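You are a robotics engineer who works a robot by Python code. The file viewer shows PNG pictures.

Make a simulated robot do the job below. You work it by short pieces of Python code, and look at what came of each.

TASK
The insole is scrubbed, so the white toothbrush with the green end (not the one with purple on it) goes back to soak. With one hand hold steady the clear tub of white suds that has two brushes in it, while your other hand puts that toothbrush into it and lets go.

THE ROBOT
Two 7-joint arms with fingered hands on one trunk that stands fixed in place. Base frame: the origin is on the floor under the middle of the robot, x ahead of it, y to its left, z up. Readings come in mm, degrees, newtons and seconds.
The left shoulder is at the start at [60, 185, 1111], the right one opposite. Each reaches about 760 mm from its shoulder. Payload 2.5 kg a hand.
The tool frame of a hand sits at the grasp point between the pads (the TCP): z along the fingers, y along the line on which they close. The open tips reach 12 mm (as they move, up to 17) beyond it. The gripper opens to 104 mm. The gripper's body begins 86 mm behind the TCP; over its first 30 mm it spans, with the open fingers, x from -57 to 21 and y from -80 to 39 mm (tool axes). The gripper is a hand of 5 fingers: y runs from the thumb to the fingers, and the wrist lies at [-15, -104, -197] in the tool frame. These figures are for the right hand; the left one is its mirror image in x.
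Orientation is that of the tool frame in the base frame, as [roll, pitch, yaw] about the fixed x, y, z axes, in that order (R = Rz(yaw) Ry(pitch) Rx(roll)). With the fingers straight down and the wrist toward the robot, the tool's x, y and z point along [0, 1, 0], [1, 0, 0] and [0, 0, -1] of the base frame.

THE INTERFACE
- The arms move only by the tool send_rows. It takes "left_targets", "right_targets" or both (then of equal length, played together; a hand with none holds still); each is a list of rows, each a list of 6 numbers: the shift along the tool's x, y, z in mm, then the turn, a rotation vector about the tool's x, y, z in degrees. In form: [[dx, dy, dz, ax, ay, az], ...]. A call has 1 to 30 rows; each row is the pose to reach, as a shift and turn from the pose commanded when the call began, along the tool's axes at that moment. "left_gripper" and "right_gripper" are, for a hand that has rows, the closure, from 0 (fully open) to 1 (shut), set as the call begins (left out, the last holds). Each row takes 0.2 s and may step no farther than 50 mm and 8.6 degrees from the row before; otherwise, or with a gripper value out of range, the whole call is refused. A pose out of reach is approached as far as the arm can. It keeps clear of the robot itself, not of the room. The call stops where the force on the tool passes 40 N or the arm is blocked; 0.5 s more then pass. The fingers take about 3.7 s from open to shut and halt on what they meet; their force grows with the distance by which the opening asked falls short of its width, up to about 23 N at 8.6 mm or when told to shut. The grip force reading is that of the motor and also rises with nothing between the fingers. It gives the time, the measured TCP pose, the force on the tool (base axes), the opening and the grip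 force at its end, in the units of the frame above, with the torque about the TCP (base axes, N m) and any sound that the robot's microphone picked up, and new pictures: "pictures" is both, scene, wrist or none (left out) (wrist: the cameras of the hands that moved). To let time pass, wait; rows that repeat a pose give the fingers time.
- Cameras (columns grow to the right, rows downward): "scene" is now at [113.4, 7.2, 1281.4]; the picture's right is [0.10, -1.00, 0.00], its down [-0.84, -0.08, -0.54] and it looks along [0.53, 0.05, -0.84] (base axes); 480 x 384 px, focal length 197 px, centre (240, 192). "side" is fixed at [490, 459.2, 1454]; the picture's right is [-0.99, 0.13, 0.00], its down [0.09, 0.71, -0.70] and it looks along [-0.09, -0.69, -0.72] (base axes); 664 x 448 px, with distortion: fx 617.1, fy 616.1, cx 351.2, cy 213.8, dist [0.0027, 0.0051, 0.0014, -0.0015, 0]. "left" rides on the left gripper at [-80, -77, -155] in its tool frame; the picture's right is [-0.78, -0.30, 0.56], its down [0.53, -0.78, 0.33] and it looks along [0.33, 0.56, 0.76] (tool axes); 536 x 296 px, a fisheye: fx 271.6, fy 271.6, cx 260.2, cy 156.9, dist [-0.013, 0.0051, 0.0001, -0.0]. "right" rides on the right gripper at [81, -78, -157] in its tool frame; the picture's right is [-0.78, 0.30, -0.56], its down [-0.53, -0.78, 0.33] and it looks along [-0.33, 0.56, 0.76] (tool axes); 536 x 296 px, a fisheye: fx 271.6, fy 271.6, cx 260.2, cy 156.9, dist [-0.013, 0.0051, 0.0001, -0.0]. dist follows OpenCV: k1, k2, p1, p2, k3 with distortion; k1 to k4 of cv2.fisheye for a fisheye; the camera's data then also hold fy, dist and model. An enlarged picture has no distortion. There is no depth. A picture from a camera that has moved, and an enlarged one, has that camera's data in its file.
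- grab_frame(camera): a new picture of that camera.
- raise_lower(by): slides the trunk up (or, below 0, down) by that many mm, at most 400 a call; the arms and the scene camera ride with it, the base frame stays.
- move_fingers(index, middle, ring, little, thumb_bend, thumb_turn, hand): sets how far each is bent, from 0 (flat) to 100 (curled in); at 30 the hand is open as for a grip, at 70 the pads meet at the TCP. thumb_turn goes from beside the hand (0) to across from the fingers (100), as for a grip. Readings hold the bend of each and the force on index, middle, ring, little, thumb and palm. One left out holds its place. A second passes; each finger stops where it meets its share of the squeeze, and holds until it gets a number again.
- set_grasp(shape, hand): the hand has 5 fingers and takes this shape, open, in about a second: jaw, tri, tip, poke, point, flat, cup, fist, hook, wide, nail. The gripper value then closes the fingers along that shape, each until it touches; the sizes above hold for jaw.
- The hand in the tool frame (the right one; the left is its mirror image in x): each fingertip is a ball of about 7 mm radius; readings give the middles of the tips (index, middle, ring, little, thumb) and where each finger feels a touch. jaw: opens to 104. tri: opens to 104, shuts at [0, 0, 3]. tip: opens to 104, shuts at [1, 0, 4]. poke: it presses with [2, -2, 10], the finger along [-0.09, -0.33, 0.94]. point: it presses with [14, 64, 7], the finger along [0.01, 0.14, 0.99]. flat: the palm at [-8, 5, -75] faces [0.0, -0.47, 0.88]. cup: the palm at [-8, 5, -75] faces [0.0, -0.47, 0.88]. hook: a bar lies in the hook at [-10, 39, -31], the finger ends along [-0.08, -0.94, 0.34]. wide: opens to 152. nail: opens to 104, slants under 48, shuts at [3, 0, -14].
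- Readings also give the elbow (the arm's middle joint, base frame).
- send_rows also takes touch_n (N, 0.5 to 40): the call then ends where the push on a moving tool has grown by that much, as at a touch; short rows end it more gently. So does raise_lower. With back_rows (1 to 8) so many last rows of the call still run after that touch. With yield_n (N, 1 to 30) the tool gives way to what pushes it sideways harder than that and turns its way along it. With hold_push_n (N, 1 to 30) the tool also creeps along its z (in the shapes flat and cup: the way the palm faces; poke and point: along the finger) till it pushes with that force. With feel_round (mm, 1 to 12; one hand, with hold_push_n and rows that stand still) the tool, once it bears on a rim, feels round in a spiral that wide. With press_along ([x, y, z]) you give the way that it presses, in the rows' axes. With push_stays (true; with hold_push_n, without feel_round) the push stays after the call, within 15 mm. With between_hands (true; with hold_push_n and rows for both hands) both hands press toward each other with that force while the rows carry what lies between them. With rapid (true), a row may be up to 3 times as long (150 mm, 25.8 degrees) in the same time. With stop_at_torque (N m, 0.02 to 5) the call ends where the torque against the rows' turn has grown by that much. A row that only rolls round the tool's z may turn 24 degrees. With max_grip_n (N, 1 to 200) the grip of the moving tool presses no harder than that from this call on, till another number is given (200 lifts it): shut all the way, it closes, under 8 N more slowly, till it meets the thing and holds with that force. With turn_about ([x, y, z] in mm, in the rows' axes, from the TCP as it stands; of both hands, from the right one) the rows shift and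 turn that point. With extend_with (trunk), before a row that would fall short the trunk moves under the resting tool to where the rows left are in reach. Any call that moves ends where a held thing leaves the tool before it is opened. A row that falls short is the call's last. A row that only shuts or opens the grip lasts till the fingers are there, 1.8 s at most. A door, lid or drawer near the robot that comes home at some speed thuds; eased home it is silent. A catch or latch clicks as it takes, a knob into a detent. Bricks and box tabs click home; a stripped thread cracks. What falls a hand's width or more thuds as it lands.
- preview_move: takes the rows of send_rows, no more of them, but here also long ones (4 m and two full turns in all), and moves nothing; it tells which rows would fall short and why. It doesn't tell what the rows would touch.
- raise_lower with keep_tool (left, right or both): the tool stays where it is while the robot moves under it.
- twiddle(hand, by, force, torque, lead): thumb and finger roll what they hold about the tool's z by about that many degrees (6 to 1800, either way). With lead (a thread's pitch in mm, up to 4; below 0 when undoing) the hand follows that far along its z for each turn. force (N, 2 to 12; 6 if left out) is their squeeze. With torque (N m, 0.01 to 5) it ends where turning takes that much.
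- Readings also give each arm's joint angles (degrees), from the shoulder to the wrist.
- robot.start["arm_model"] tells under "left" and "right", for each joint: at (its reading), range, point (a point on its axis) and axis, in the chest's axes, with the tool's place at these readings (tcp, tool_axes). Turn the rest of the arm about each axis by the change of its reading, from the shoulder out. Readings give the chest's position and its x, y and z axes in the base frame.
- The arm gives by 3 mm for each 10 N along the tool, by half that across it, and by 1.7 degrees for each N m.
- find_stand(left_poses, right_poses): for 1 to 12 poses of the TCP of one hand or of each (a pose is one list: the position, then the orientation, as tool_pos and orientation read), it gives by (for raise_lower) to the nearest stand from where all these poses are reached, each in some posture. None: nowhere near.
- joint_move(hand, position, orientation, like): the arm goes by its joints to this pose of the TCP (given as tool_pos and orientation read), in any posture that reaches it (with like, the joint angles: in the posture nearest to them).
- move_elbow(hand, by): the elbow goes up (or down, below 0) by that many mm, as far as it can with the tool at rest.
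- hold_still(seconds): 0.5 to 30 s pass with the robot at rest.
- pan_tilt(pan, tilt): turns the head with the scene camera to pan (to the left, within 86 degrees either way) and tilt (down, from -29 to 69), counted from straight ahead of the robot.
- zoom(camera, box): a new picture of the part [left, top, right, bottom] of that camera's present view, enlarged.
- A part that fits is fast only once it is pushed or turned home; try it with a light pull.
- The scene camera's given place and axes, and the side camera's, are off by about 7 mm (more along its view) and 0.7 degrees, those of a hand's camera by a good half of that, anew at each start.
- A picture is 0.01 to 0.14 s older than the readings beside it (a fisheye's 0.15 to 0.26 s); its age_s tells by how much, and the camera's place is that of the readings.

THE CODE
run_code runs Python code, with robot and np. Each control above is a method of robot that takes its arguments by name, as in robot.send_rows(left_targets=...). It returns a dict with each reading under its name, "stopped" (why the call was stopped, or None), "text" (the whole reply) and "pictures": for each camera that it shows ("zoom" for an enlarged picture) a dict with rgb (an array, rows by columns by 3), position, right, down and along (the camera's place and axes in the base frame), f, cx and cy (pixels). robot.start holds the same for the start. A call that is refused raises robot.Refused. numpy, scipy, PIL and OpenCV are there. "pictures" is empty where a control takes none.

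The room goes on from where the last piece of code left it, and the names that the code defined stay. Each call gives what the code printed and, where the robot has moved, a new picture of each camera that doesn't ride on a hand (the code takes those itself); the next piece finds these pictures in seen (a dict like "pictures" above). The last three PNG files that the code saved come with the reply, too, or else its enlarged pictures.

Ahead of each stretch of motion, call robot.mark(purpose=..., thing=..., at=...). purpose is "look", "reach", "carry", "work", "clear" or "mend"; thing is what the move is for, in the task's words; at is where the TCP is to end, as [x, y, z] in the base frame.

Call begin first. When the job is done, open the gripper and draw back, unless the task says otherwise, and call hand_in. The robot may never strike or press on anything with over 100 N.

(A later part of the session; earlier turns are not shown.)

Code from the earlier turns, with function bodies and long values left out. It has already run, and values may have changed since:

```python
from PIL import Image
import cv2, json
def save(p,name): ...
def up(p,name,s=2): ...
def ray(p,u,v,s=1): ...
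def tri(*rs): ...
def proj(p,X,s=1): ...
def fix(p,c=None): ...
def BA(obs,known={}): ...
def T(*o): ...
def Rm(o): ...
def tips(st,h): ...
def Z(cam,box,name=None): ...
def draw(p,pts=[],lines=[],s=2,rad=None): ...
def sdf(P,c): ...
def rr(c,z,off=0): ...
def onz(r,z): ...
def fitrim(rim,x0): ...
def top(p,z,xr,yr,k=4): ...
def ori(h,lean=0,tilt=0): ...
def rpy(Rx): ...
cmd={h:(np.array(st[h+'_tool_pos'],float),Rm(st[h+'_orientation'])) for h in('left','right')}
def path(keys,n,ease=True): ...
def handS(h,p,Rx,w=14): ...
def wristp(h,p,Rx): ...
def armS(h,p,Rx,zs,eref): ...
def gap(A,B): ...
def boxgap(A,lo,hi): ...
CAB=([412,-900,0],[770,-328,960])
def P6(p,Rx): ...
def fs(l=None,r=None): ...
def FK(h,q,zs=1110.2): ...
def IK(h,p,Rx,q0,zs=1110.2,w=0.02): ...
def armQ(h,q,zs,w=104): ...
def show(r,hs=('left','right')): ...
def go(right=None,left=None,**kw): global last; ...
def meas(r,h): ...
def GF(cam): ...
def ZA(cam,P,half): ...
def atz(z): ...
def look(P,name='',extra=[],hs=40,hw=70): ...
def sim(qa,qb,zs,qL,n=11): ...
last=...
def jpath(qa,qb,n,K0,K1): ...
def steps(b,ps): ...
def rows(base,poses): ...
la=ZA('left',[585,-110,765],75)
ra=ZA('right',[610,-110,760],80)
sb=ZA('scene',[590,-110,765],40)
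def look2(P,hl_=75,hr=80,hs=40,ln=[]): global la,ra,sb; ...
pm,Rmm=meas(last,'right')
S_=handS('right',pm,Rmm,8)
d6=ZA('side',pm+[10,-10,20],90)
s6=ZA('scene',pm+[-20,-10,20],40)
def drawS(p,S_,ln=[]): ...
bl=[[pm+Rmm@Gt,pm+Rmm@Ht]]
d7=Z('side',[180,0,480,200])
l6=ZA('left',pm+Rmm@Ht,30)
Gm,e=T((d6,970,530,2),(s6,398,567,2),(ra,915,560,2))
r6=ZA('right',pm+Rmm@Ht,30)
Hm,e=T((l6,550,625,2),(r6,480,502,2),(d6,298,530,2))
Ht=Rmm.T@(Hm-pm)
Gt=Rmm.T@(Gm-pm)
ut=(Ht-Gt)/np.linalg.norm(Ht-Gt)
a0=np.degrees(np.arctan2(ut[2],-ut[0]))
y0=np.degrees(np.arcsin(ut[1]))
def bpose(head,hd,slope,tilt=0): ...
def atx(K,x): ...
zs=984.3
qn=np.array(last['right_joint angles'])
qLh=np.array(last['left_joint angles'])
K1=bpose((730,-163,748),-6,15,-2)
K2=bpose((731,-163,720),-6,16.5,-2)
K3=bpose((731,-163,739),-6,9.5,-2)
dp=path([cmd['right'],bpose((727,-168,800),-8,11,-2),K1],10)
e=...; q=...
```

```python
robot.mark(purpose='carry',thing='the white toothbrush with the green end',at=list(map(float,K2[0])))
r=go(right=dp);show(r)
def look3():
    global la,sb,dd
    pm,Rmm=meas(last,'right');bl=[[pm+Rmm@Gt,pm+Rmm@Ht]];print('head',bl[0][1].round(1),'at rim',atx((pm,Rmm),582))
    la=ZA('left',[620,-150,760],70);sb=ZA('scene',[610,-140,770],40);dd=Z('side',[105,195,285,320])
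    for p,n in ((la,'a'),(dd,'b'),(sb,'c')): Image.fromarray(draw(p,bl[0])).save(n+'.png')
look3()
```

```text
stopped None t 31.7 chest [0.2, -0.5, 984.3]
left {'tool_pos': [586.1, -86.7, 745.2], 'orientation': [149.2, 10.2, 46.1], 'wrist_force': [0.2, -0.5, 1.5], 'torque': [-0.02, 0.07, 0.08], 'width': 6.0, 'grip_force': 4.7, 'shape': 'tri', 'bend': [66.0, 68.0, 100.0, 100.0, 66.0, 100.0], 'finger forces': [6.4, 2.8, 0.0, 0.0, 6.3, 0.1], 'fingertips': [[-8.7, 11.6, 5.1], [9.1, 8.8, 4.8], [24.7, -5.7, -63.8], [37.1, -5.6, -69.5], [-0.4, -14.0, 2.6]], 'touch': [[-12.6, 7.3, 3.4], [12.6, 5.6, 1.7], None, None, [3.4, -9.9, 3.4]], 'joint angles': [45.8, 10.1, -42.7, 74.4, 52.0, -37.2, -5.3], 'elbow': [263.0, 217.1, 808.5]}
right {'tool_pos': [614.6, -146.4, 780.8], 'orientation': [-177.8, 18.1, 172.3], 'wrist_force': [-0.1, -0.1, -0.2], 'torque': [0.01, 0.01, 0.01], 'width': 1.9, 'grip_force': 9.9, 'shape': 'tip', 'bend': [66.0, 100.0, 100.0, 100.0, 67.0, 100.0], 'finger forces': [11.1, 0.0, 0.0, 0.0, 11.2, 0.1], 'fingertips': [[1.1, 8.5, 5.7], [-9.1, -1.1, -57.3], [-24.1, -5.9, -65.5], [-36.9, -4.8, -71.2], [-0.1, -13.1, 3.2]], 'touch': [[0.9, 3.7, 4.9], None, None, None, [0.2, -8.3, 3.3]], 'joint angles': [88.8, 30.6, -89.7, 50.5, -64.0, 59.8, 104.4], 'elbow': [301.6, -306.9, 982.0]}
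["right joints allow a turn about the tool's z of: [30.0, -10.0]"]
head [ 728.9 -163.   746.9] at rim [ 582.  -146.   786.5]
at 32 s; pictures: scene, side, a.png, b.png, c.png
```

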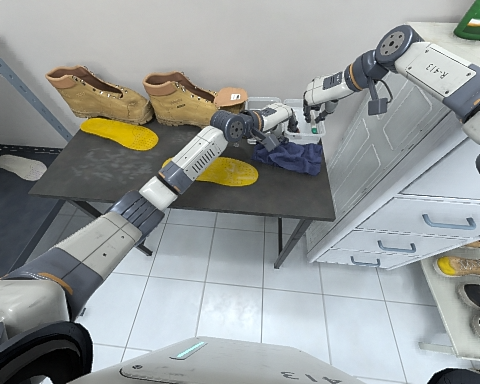

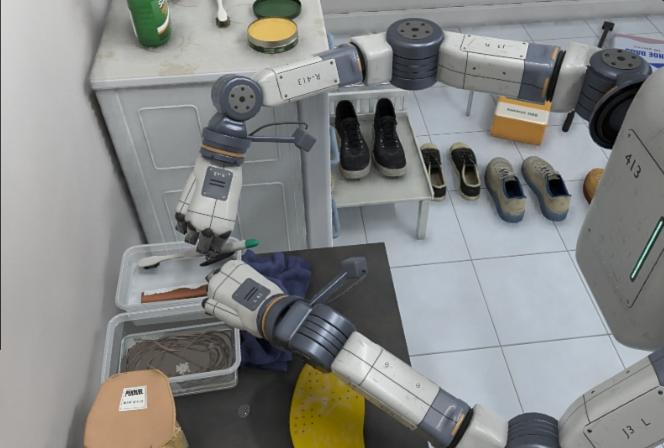

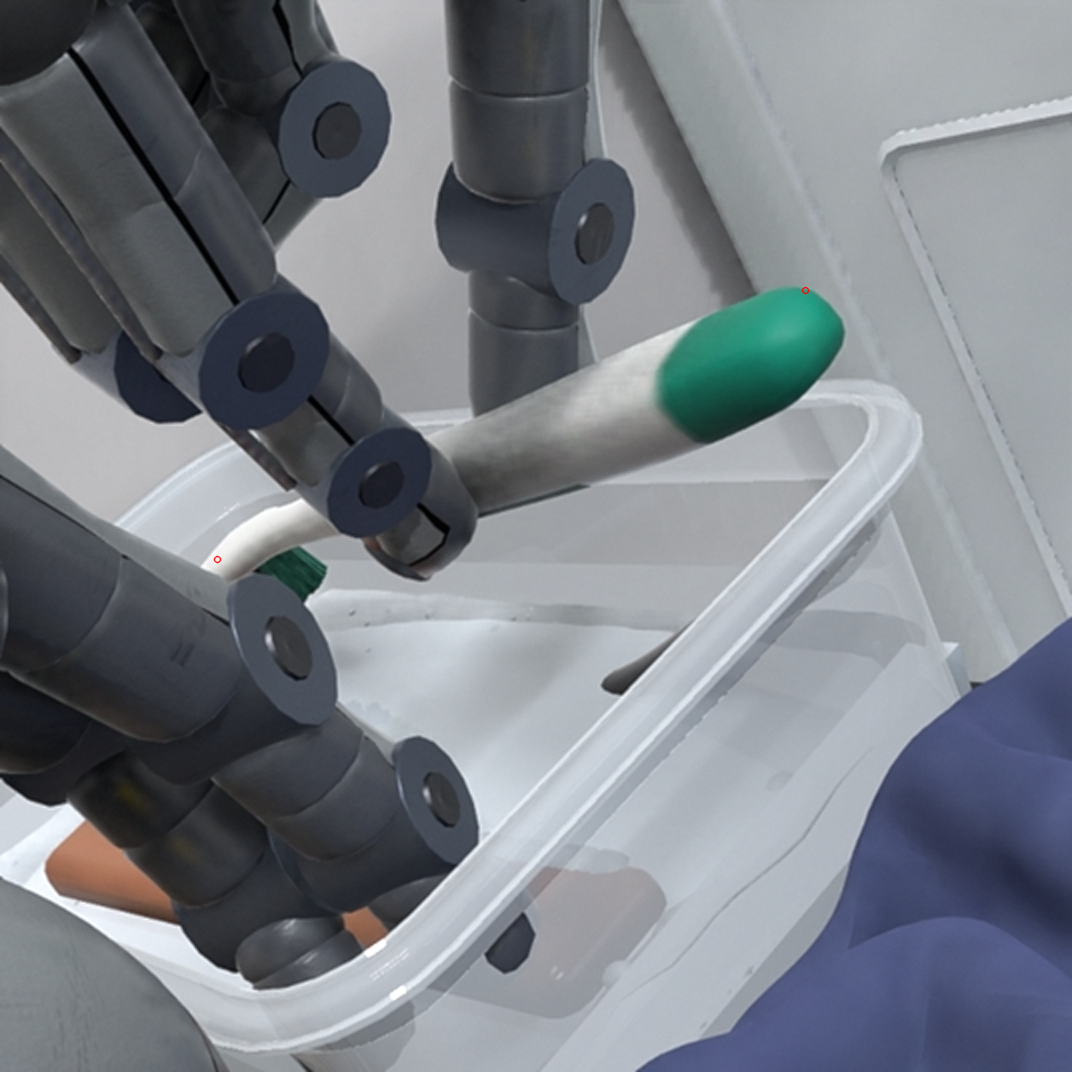

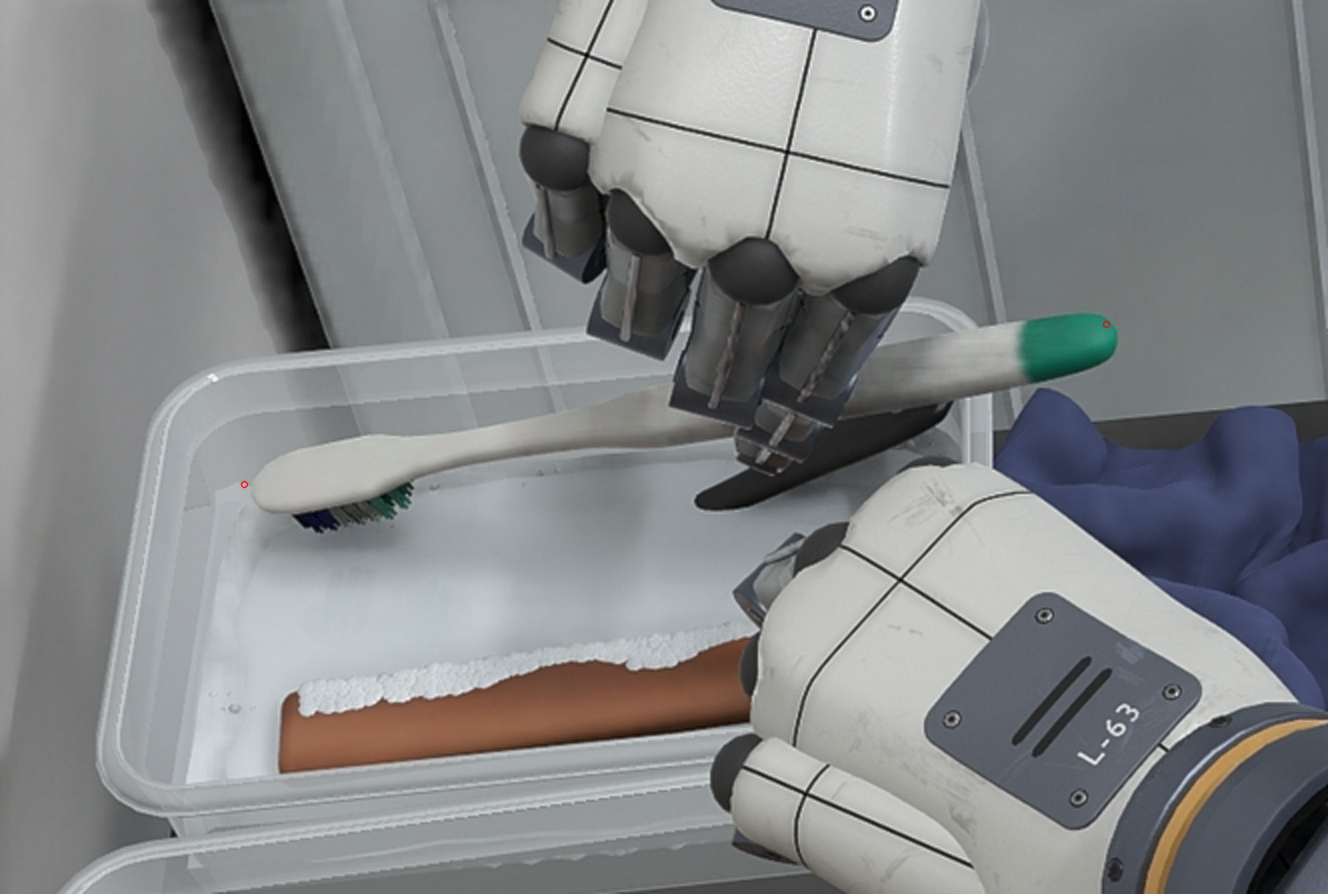

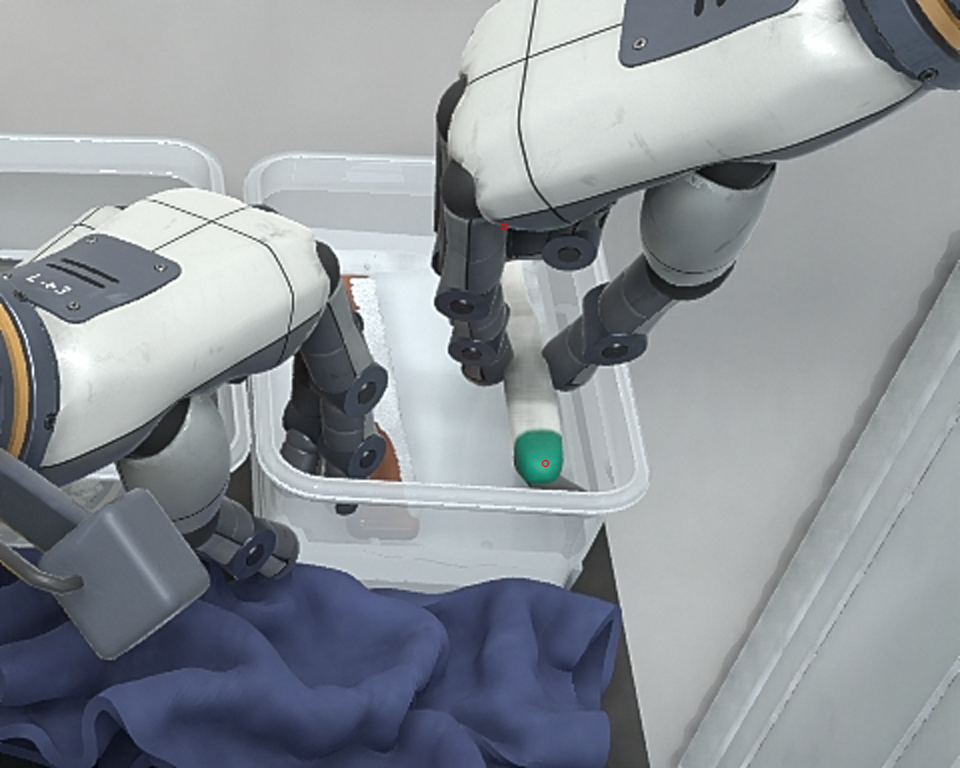

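```python
K2=bpose((735,-163,722),-6,16,-2)
dp=path([cmd['right'],bpose((735,-163,742),-6,15.5,-2),K2],10,ease=False)
print(robot.preview_move(right_targets=rows(cmd['right'],dp))['text'])
r=go(right=dp,touch_n=1.5);show(r);look3()
```

```text
every row is in reach
right fingertips at the last pose, as now bent (base frame): [[623.0, -139.0, 752.0], [613.0, -145.0, 815.0], [626.0, -150.0, 827.0], [636.0, -151.0, 836.0], [621.0, -160.0, 754.0]]
stopped stopped in row 10 (right hand): the force on the tool changed by as much as was asked; the commanded pose now lies on the row's line, as far along as the tool got t 34.4 chest [0.1, -0.5, 984.3]
left {'tool_pos': [584.6, -87.0, 744.9], 'orientation': [149.2, 10.2, 46.1], 'wrist_force': [0.8, 0.2, 0.8], 'torque': [0.0, 0.09, 0.07], 'width': 6.0, 'grip_force': 5.1, 'shape': 'tri', 'bend': [66.0, 68.0, 100.0, 100.0, 66.0, 100.0], 'finger forces': [6.3, 2.8, 0.0, 0.1, 6.3, 0.1], 'fingertips': [[-8.7, 11.6, 5.1], [9.1, 8.8, 4.8], [24.7, -5.7, -63.8], [37.1, -5.6, -69.5], [-0.4, -14.0, 2.6]], 'touch': [[-12.5, 6.9, 3.6], [13.1, 6.6, 1.6], None, None, [3.3, -10.1, 4.0]], 'joint angles': [45.8, 10.1, -42.7, 74.4, 52.0, -37.2, -5.3], 'elbow': [263.3, 217.9, 809.7]}
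right {'tool_pos': [621.4, -145.6, 761.2], 'orientation': [-177.6, 17.3, 172.3], 'wrist_force': [0.2, 0.9, 0.1], 'torque': [0.0, 0.0, 0.02], 'width': 1.9, 'grip_force': 9.8, 'shape': 'tip', 'bend': [66.0, 100.0, 100.0, 100.0, 67.0, 100.0], 'finger forces': [11.4, 0.0, 0.1, 0.1, 11.5, 0.0], 'fingertips': [[1.1, 8.5, 5.7], [-9.1, -1.1, -57.3], [-24.1, -5.9, -65.5], [-36.9, -4.8, -71.2], [-1.1, -12.8, 3.3]], 'touch': [[0.1, 5.2, 5.0], None, None, None, [0.3, -7.3, 4.3]], 'joint angles': [86.6, 27.1, -89.0, 43.4, -63.0, 60.7, 100.4], 'elbow': [311.5, -288.2, 969.0]}
["right joints allow a turn about the tool's z of: [30.0, -10.0]", "stopped in row 10 (right hand): the force on the tool changed by as much as was asked; the commanded pose now lies on the row's line, as far along as the tool got"]
head [ 735.2 -162.4  725.7] at rim [ 582.  -144.4  769.3]
at 34 s; pictures: scene, side, a.png, b.png, c.png
```

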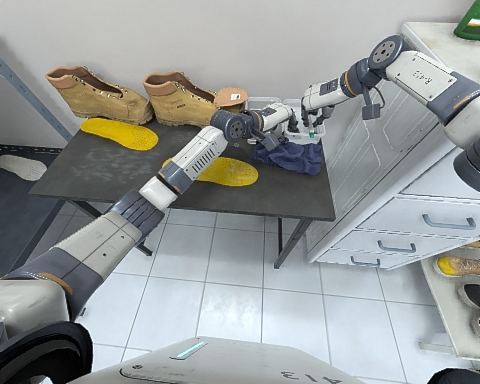

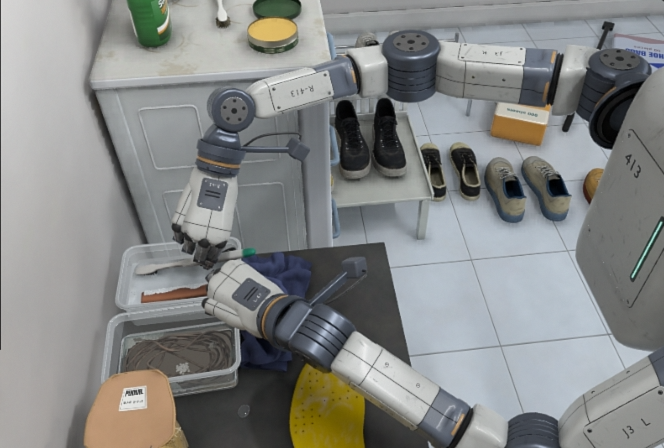

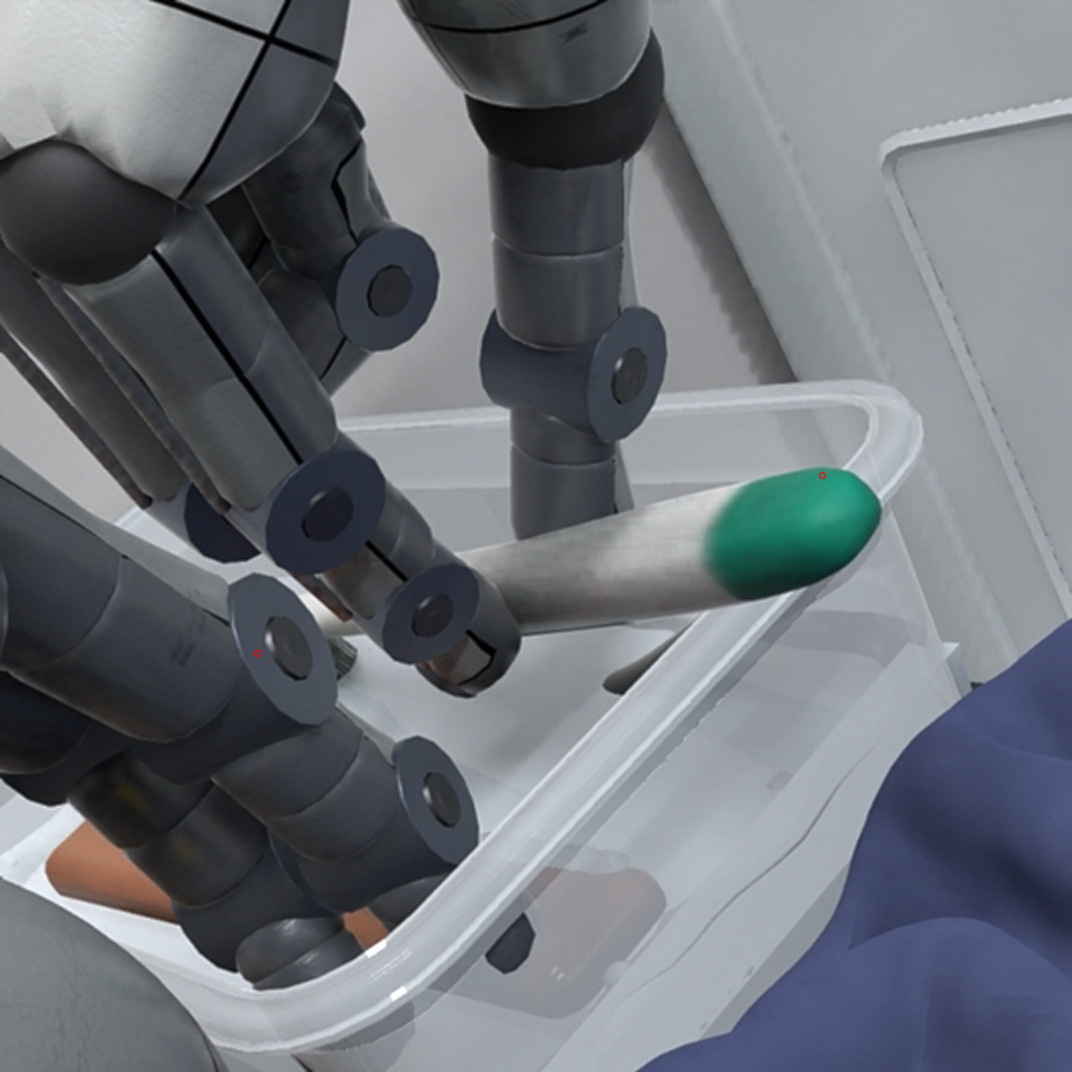

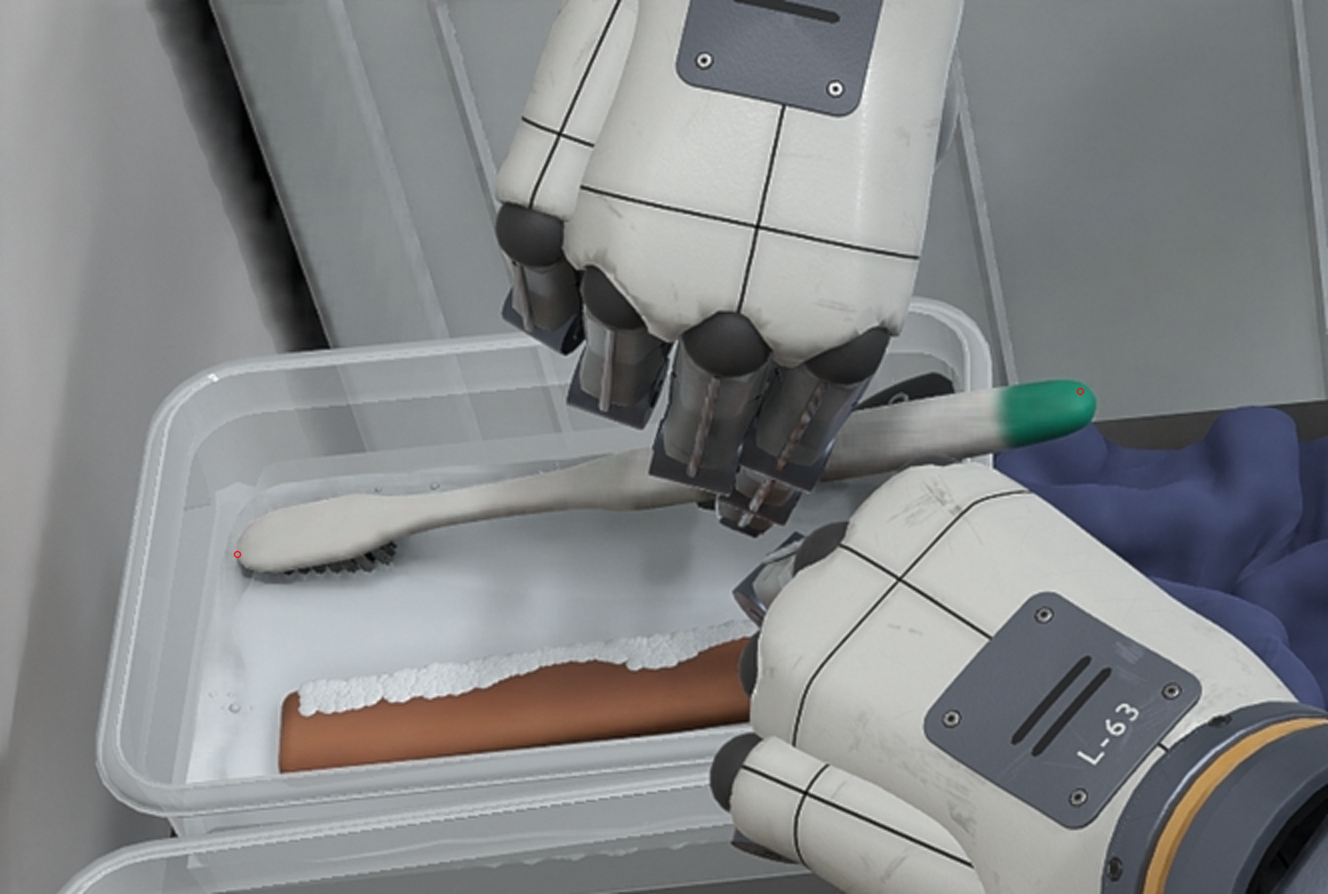

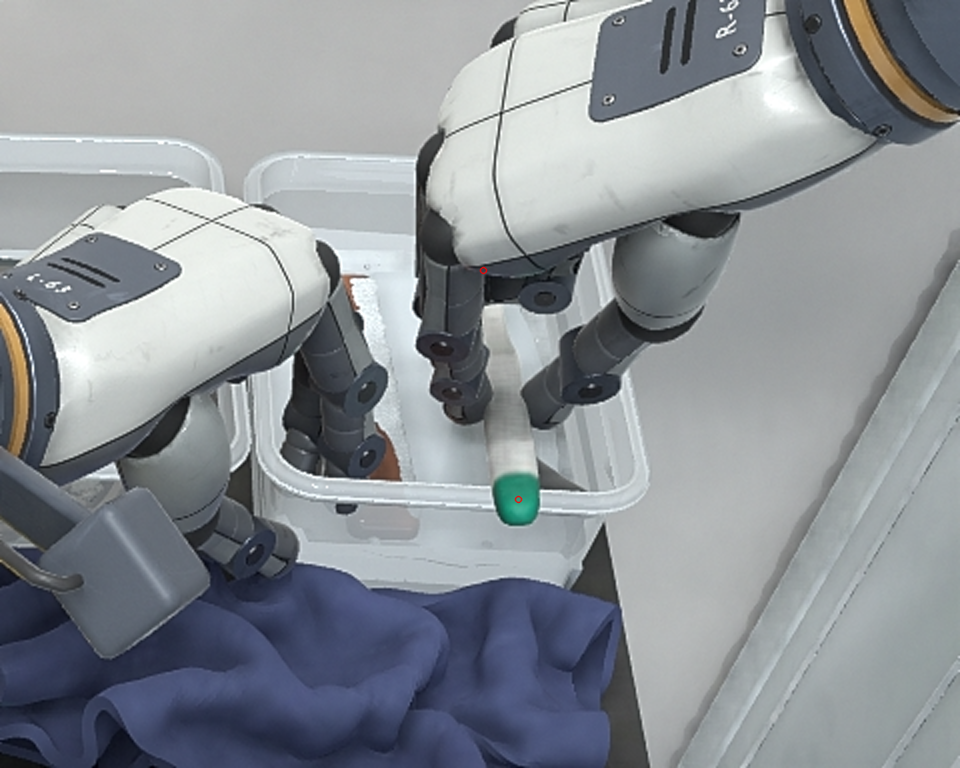

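```python
robot.mark(purpose='clear',thing='the white toothbrush with the green end',at=[560.,-140.,890.])
r=go(right=[cmd['right']]*2,right_gripper=0.75);show(r);look3()
```

```text
stopped None t 35.9 chest [0.2, -0.5, 984.3]
left {'tool_pos': [584.6, -87.0, 745.0], 'orientation': [149.2, 10.2, 46.1], 'wrist_force': [-0.3, -0.5, 0.2], 'mean force': [0.26, -0.39, 0.55], 'torque': [0.01, 0.07, 0.08], 'width': 6.0, 'grip_force': 5.0, 'shape': 'tri', 'bend': [66.0, 68.0, 100.0, 100.0, 66.0, 100.0], 'finger forces': [6.0, 2.8, 0.1, 0.0, 6.3, 0.0], 'fingertips': [[-8.7, 11.6, 5.1], [9.1, 8.8, 4.8], [24.7, -5.7, -63.8], [37.1, -5.6, -69.5], [-0.4, -14.0, 2.6]], 'touch': [[-11.8, 7.1, 4.3], [12.9, 6.4, 2.1], None, None, [3.3, -9.8, 4.1]], 'joint angles': [45.8, 10.1, -42.7, 74.4, 52.0, -37.2, -5.3], 'elbow': [263.3, 217.9, 809.7]}
right {'tool_pos': [621.4, -145.6, 761.0], 'orientation': [-177.6, 17.3, 172.3], 'wrist_force': [-0.4, -1.0, -0.9], 'mean force': [-0.02, 0.07, 0.08], 'torque': [0.02, 0.05, -0.01], 'width': 26.7, 'grip_force': 0.0, 'shape': 'tip', 'bend': [59.0, 93.0, 96.0, 97.0, 60.0, 100.0], 'finger forces': [0.0, 0.1, 0.0, 0.1, 0.0, 0.1], 'fingertips': [[-0.3, 21.0, 3.6], [-8.0, -3.3, -48.0], [-25.3, -6.4, -56.4], [-37.2, -7.0, -63.1], [0.4, -20.7, 2.9]], 'joint angles': [86.5, 27.1, -89.0, 43.4, -63.0, 60.7, 100.3], 'elbow': [311.5, -288.2, 969.0]}
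["right joints allow a turn about the tool's z of: [30.0, -10.0]"]
head [ 735.2 -162.4  725.5] at rim [ 582.  -144.4  769.1]
at 36 s; pictures: scene, side, a.png, b.png, c.png
```

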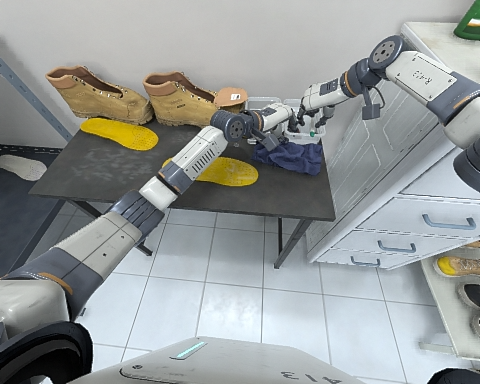

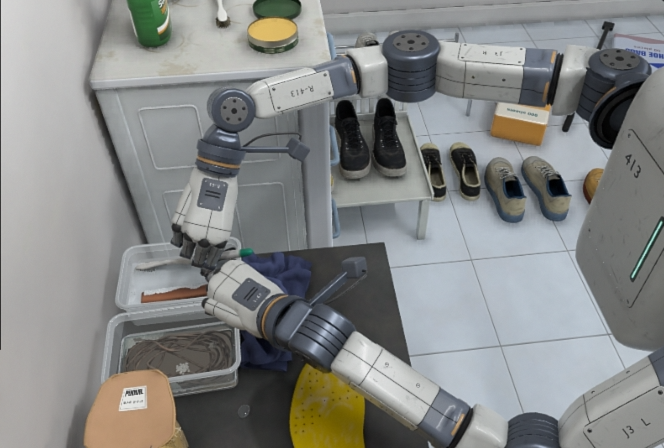

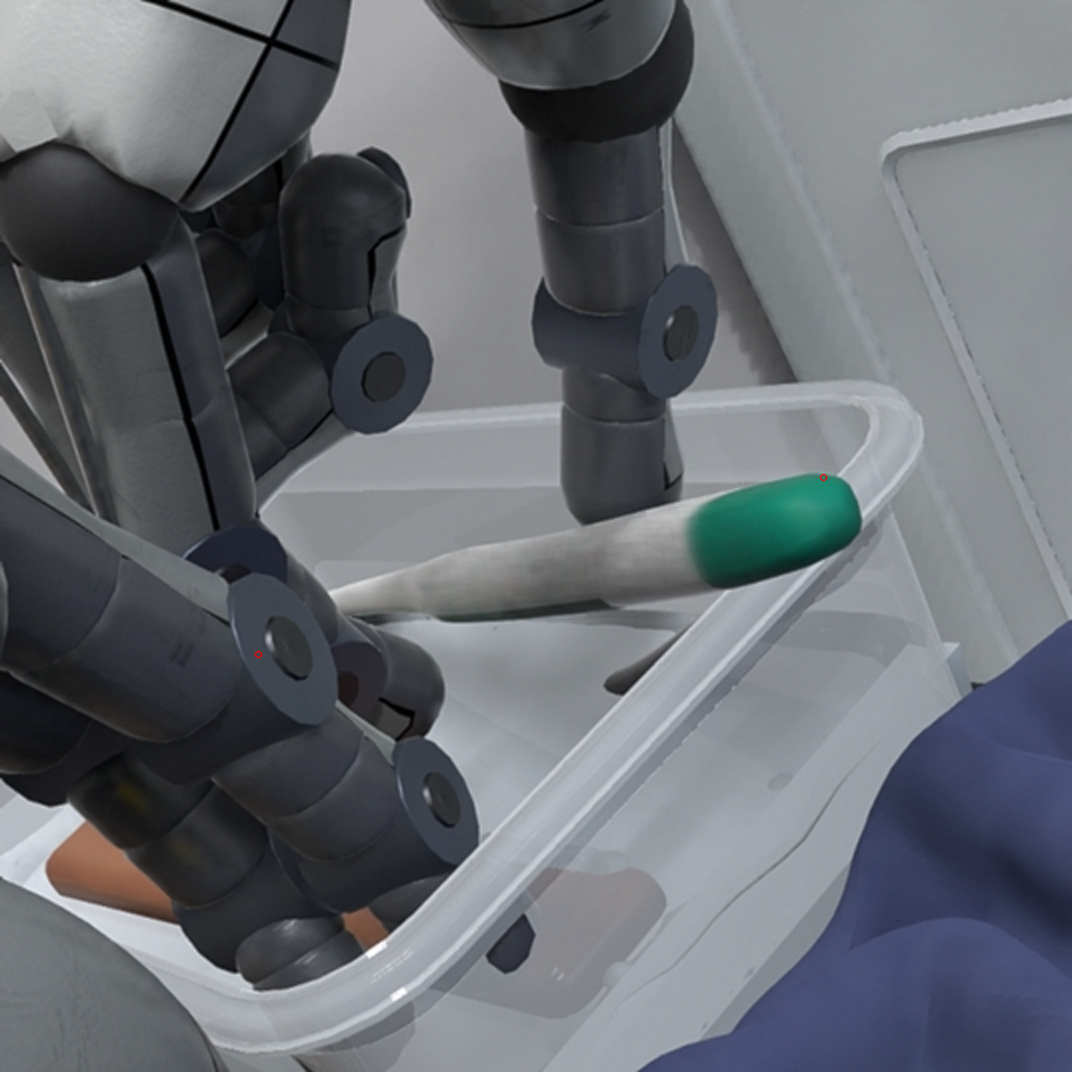

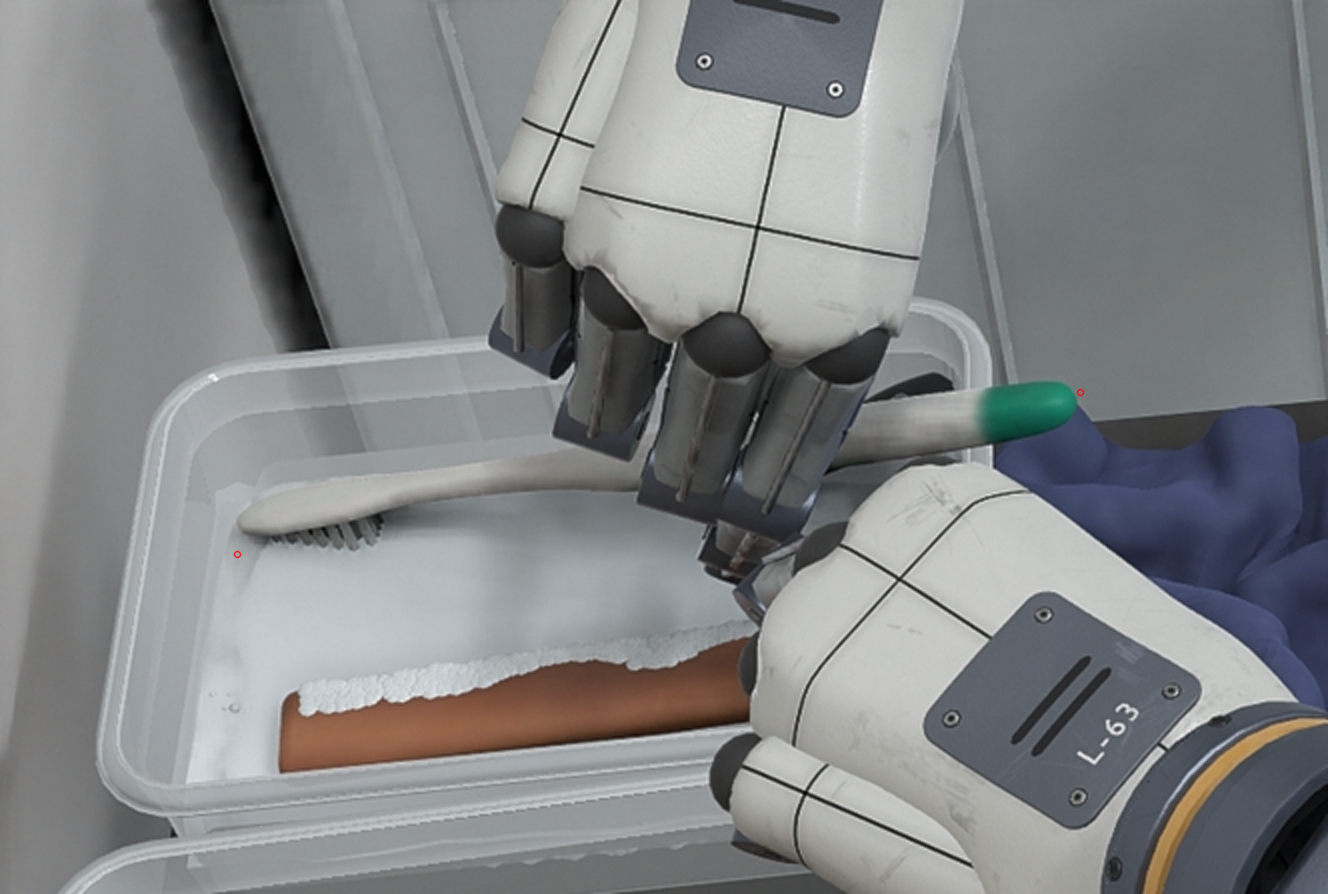

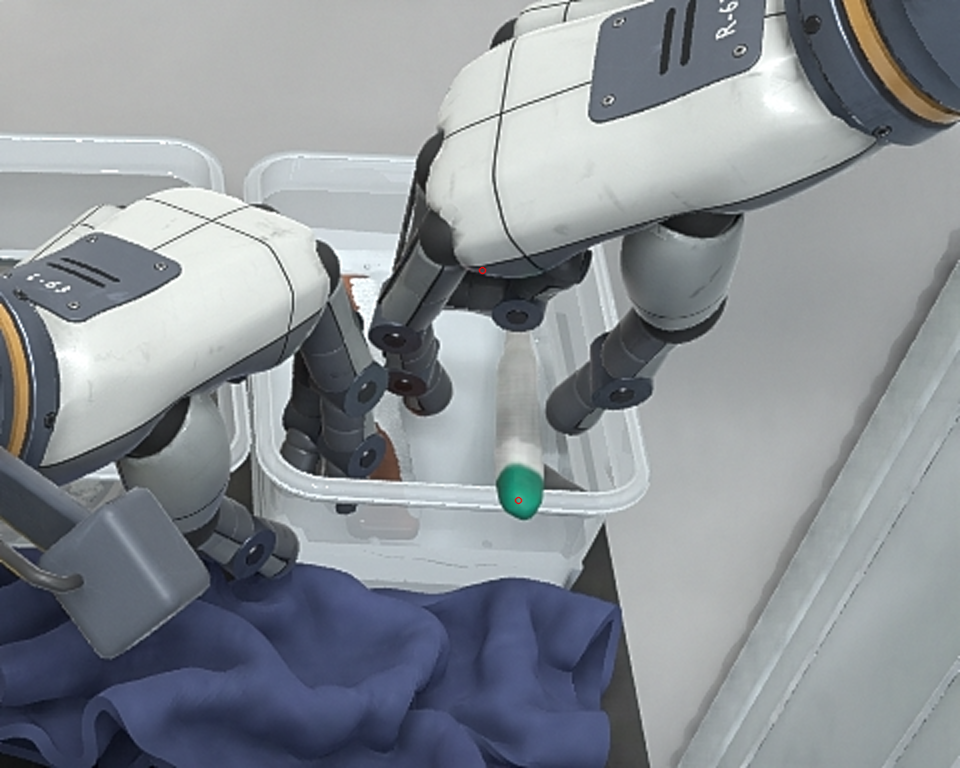

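```python
p0,R0=cmd['right']
KE=(np.array([570,-165,915.]),ori(76,26))
rp=path([cmd['right'],(p0+[-1,0,35],R0),(np.array([605,-152,850.]),ori(80,20,-1)),KE],9)
q=np.array(last['right_joint angles'])
for K in rp:
    q,e=IK('right',*K,q,zs);A=armQ('right',q,zs,26);print(K[0].round(),round(e,1),gap(A,armQ('left',qLh,zs,10)),boxgap(A,*CAB))
pv=robot.preview_move(right_targets=rows(cmd['right'],rp))['text'];print(pv)
if pv.startswith('every'):
    robot.mark(purpose='clear',thing='the white toothbrush with the green end',at=list(map(float,KE[0])))
    r=go(right=rp);show(r)
    ra=ZA('right',[650,-140,745],70);sb=ZA('scene',[620,-140,750],40);dd=Z('side',[105,215,275,325])
    for p,n in ((ra,'a'),(dd,'b'),(sb,'c')): up(p,n+'.png')
```

```text
[ 621. -146.  773.] 0.0 (5, 2, 2) 20
[ 621. -146.  790.] 0.0 (15, 2, 2) 22
[ 619. -146.  809.] 0.0 (24, 1, 2) 26
[ 612. -149.  831.] 0.0 (37, 0, 2) 29
[ 604. -153.  853.] 0.0 (53, 0, 2) 37
[ 595. -156.  874.] 0.0 (69, 1, 3) 49
[ 585. -159.  891.] 0.0 (81, 0, 3) 61
[ 577. -163.  905.] 0.0 (92, 0, 3) 73
[ 570. -165.  915.] 0.0 (100, 0, 3) 80
every row is in reach
right fingertips at the last pose, as now bent (base frame): [[578.0, -147.0, 911.0], [557.0, -168.0, 961.0], [567.0, -173.0, 976.0], [575.0, -175.0, 987.0], [567.0, -188.0, 912.0]]
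stopped None t 38.1 chest [0.2, -0.5, 984.3]
left {'tool_pos': [584.7, -87.0, 744.9], 'orientation': [149.2, 10.3, 46.1], 'wrist_force': [0.3, -0.2, 0.8], 'torque': [-0.04, 0.05, 0.06], 'width': 6.0, 'grip_force': 4.4, 'shape': 'tri', 'bend': [66.0, 68.0, 100.0, 100.0, 66.0, 100.0], 'finger forces': [5.9, 2.8, 0.0, 0.1, 6.4, 0.1], 'fingertips': [[-8.7, 11.6, 5.1], [9.1, 8.8, 4.8], [24.7, -5.7, -63.8], [37.1, -5.6, -69.5], [-0.4, -14.0, 2.6]], 'touch': [[-12.2, 7.3, 4.1], [13.0, 5.7, 1.4], None, None, [1.8, -9.9, 4.5]], 'joint angles': [45.8, 10.1, -42.7, 74.4, 52.1, -37.2, -5.3], 'elbow': [263.3, 217.9, 809.7]}
right {'tool_pos': [570.8, -167.0, 917.3], 'orientation': [179.7, 25.7, 166.2], 'wrist_force': [0.4, -0.4, -0.4], 'torque': [-0.02, -0.02, 0.0], 'width': 26.2, 'grip_force': 0.1, 'shape': 'tip', 'bend': [59.0, 93.0, 95.0, 96.0, 60.0, 100.0], 'finger forces': [0.0, 0.1, 0.0, 0.0, 0.0, 0.1], 'fingertips': [[-0.3, 21.0, 3.6], [-7.8, -3.8, -47.4], [-25.3, -6.4, -56.4], [-37.0, -8.6, -62.0], [0.4, -21.9, 2.9]], 'joint angles': [104.9, 47.3, -89.0, 78.4, -70.8, 60.8, 125.4], 'elbow': [252.0, -372.3, 1037.5]}
["right joints allow a turn about the tool's z of: [30.0, -60.0]"]
at 38 s; pictures: scene, side, a.png, b.png, c.png
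```

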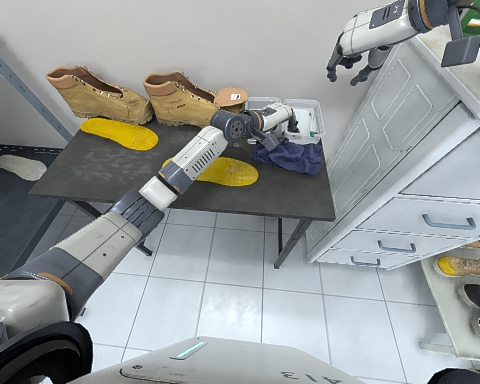

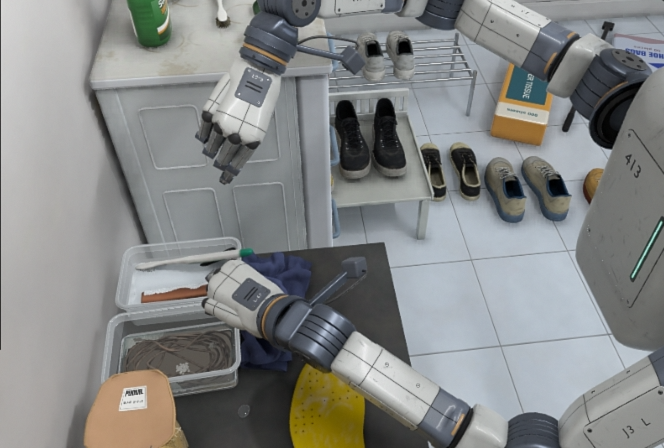

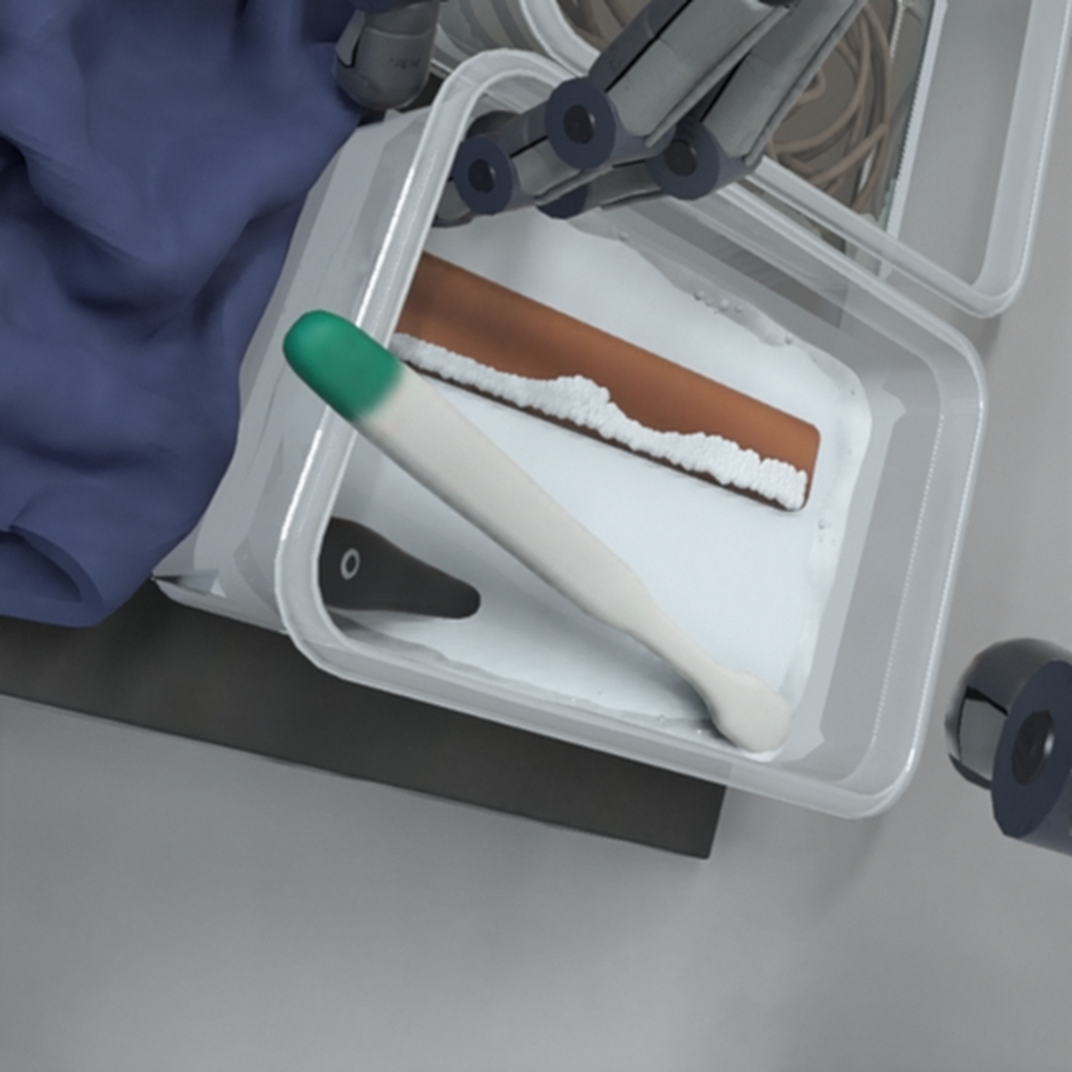

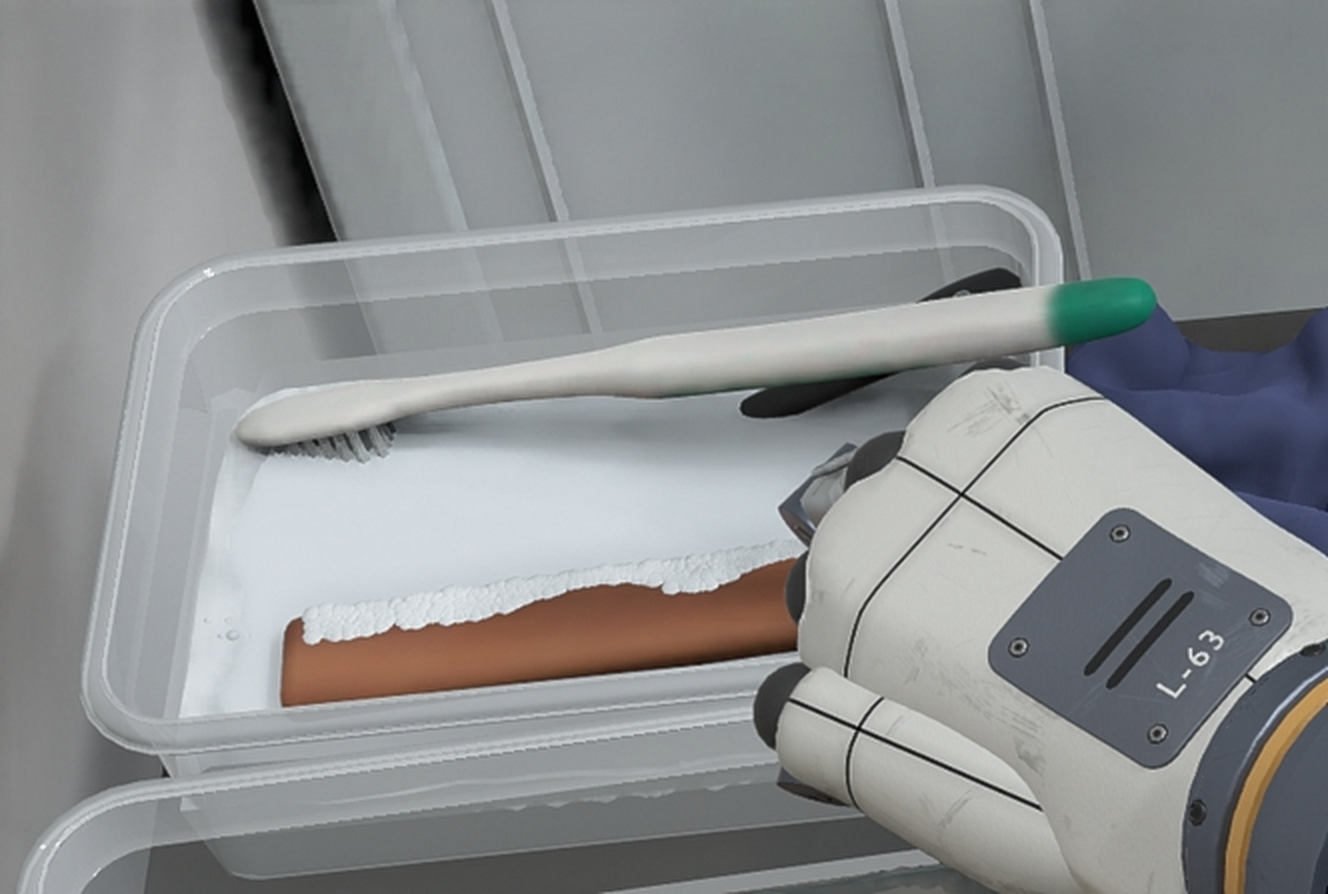

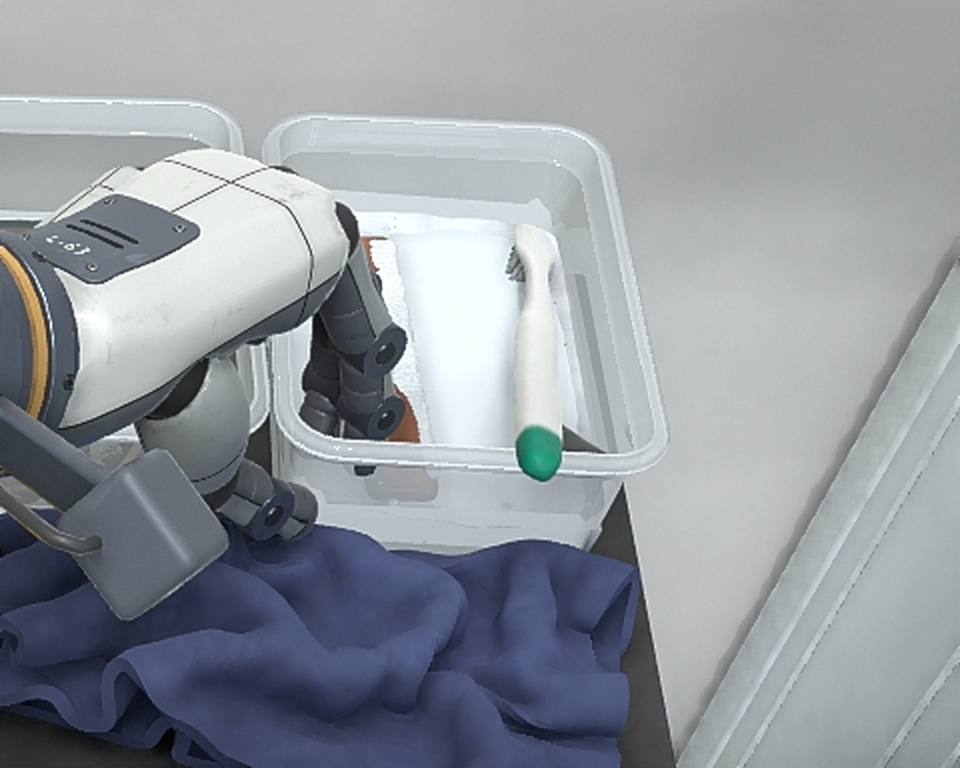

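```python
LE=(np.array([510,50,890.]),ori(-32,6,28))
robot.mark(purpose='clear',thing='the clear tub of white suds with two brushes',at=list(map(float,LE[0])))
p0,R0=cmd['left']
r=go(left=[cmd['left']],left_gripper=0.66);show(r,['left'])
if max(r['left_finger forces'])<0.6 and r['left_width']>28:
    r=go(left=[(p0+[0,0,z],R0) for z in range(5,46,5)],touch_n=3.0);show(r,['left'])
    if not r['stopped']:
        lp=path([cmd['left'],(np.array([568,-60,822.]),R0),LE],8)
        pv=robot.preview_move(left_targets=rows(cmd['left'],lp))['text'];print(pv)
        if pv.startswith('every'):
            r=go(left=lp);show(r)
ra=ZA('right',[650,-140,745],70);sb=ZA('scene',[560,-60,730],75);dd=Z('side',[90,220,430,448])
for p,n in ((ra,'a'),(dd,'b'),(sb,'c')): up(p,n+'.png')
```

```text
stopped None t 39.2 chest [0.2, -0.5, 984.3]
left {'tool_pos': [584.6, -87.0, 744.8], 'orientation': [149.0, 10.1, 46.0], 'wrist_force': [0.9, 0.6, 0.6], 'mean force': [-0.14, -0.19, 0.26], 'torque': [0.01, 0.03, 0.02], 'width': 35.5, 'grip_force': 0.0, 'shape': 'tri', 'bend': [57.0, 56.0, 95.0, 97.0, 57.0, 100.0], 'finger forces': [0.0, 0.0, 0.0, 0.1, 0.1, 0.1], 'fingertips': [[-8.8, 25.4, 3.9], [8.7, 24.8, 4.0], [25.0, -6.7, -54.8], [36.6, -6.8, -63.3], [0.8, -25.5, 2.8]], 'joint angles': [45.8, 10.2, -42.7, 74.4, 52.2, -37.1, -5.5], 'elbow': [263.3, 217.9, 809.7]}
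["left joints allow a turn about the tool's z of: [50.0, -50.0]"]
stopped None t 41.5 chest [0.2, -0.5, 984.3]
left {'tool_pos': [584.4, -86.6, 790.3], 'orientation': [149.1, 10.1, 46.2], 'wrist_force': [0.2, 0.3, -0.2], 'torque': [0.0, 0.01, 0.0], 'width': 35.9, 'grip_force': 0.0, 'shape': 'tri', 'bend': [57.0, 56.0, 95.0, 96.0, 57.0, 100.0], 'finger forces': [0.1, 0.1, 0.0, 0.0, 0.0, 0.1], 'fingertips': [[-8.8, 25.4, 3.9], [8.7, 24.8, 4.0], [25.0, -6.7, -54.8], [35.7, -8.1, -62.2], [0.8, -25.5, 2.8]], 'joint angles': [49.4, 10.5, -41.2, 79.0, 49.9, -43.6, 0.2], 'elbow': [271.6, 221.5, 821.9]}
["left joints allow a turn about the tool's z of: [60.0, -60.0]"]
every row is in reach
left fingertips at the last pose, as now bent (base frame): [[527.0, 29.0, 901.0], [537.0, 44.0, 899.0], [501.0, 92.0, 934.0], [504.0, 103.0, 939.0], [493.0, 60.0, 876.0]]
stopped None t 43.6 chest [0.2, -0.5, 984.3]
left {'tool_pos': [511.6, 49.8, 890.3], 'orientation': [151.7, 5.2, 55.6], 'wrist_force': [-0.7, -0.1, 0.2], 'torque': [-0.03, -0.01, -0.03], 'width': 35.9, 'grip_force': 0.0, 'shape': 'tri', 'bend': [57.0, 56.0, 95.0, 96.0, 57.0, 100.0], 'finger forces': [0.0, 0.0, 0.0, 0.0, 0.0, 0.1], 'fingertips': [[-8.8, 25.4, 3.9], [8.7, 24.8, 4.0], [25.0, -6.7, -54.8], [35.7, -8.1, -62.2], [0.8, -25.5, 2.8]], 'joint angles': [47.8, 33.7, -28.5, 116.0, 49.9, -68.5, 19.2], 'elbow': [241.9, 327.4, 845.2]}
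right {'tool_pos': [570.8, -167.0, 917.2], 'orientation': [179.7, 25.5, 166.2], 'wrist_force': [1.2, 0.3, 0.1], 'torque': [0.02, 0.03, 0.01], 'width': 26.2, 'grip_force': 0.1, 'shape': 'tip', 'bend': [59.0, 93.0, 95.0, 96.0, 60.0, 100.0], 'finger forces': [0.0, 0.0, 0.0, 0.0, 0.0, 0.1], 'fingertips': [[-0.3, 21.0, 3.6], [-7.8, -3.8, -47.4], [-25.3, -6.4, -56.4], [-37.0, -8.6, -62.0], [0.4, -21.9, 2.9]], 'joint angles': [104.9, 47.3, -89.0, 78.2, -70.7, 61.0, 125.3], 'elbow': [252.0, -372.3, 1037.5]}
["left joints allow a turn about the tool's z of: [180.0, -70.0]"]
at 44 s; pictures: scene, side, a.png, b.png, c.png
```

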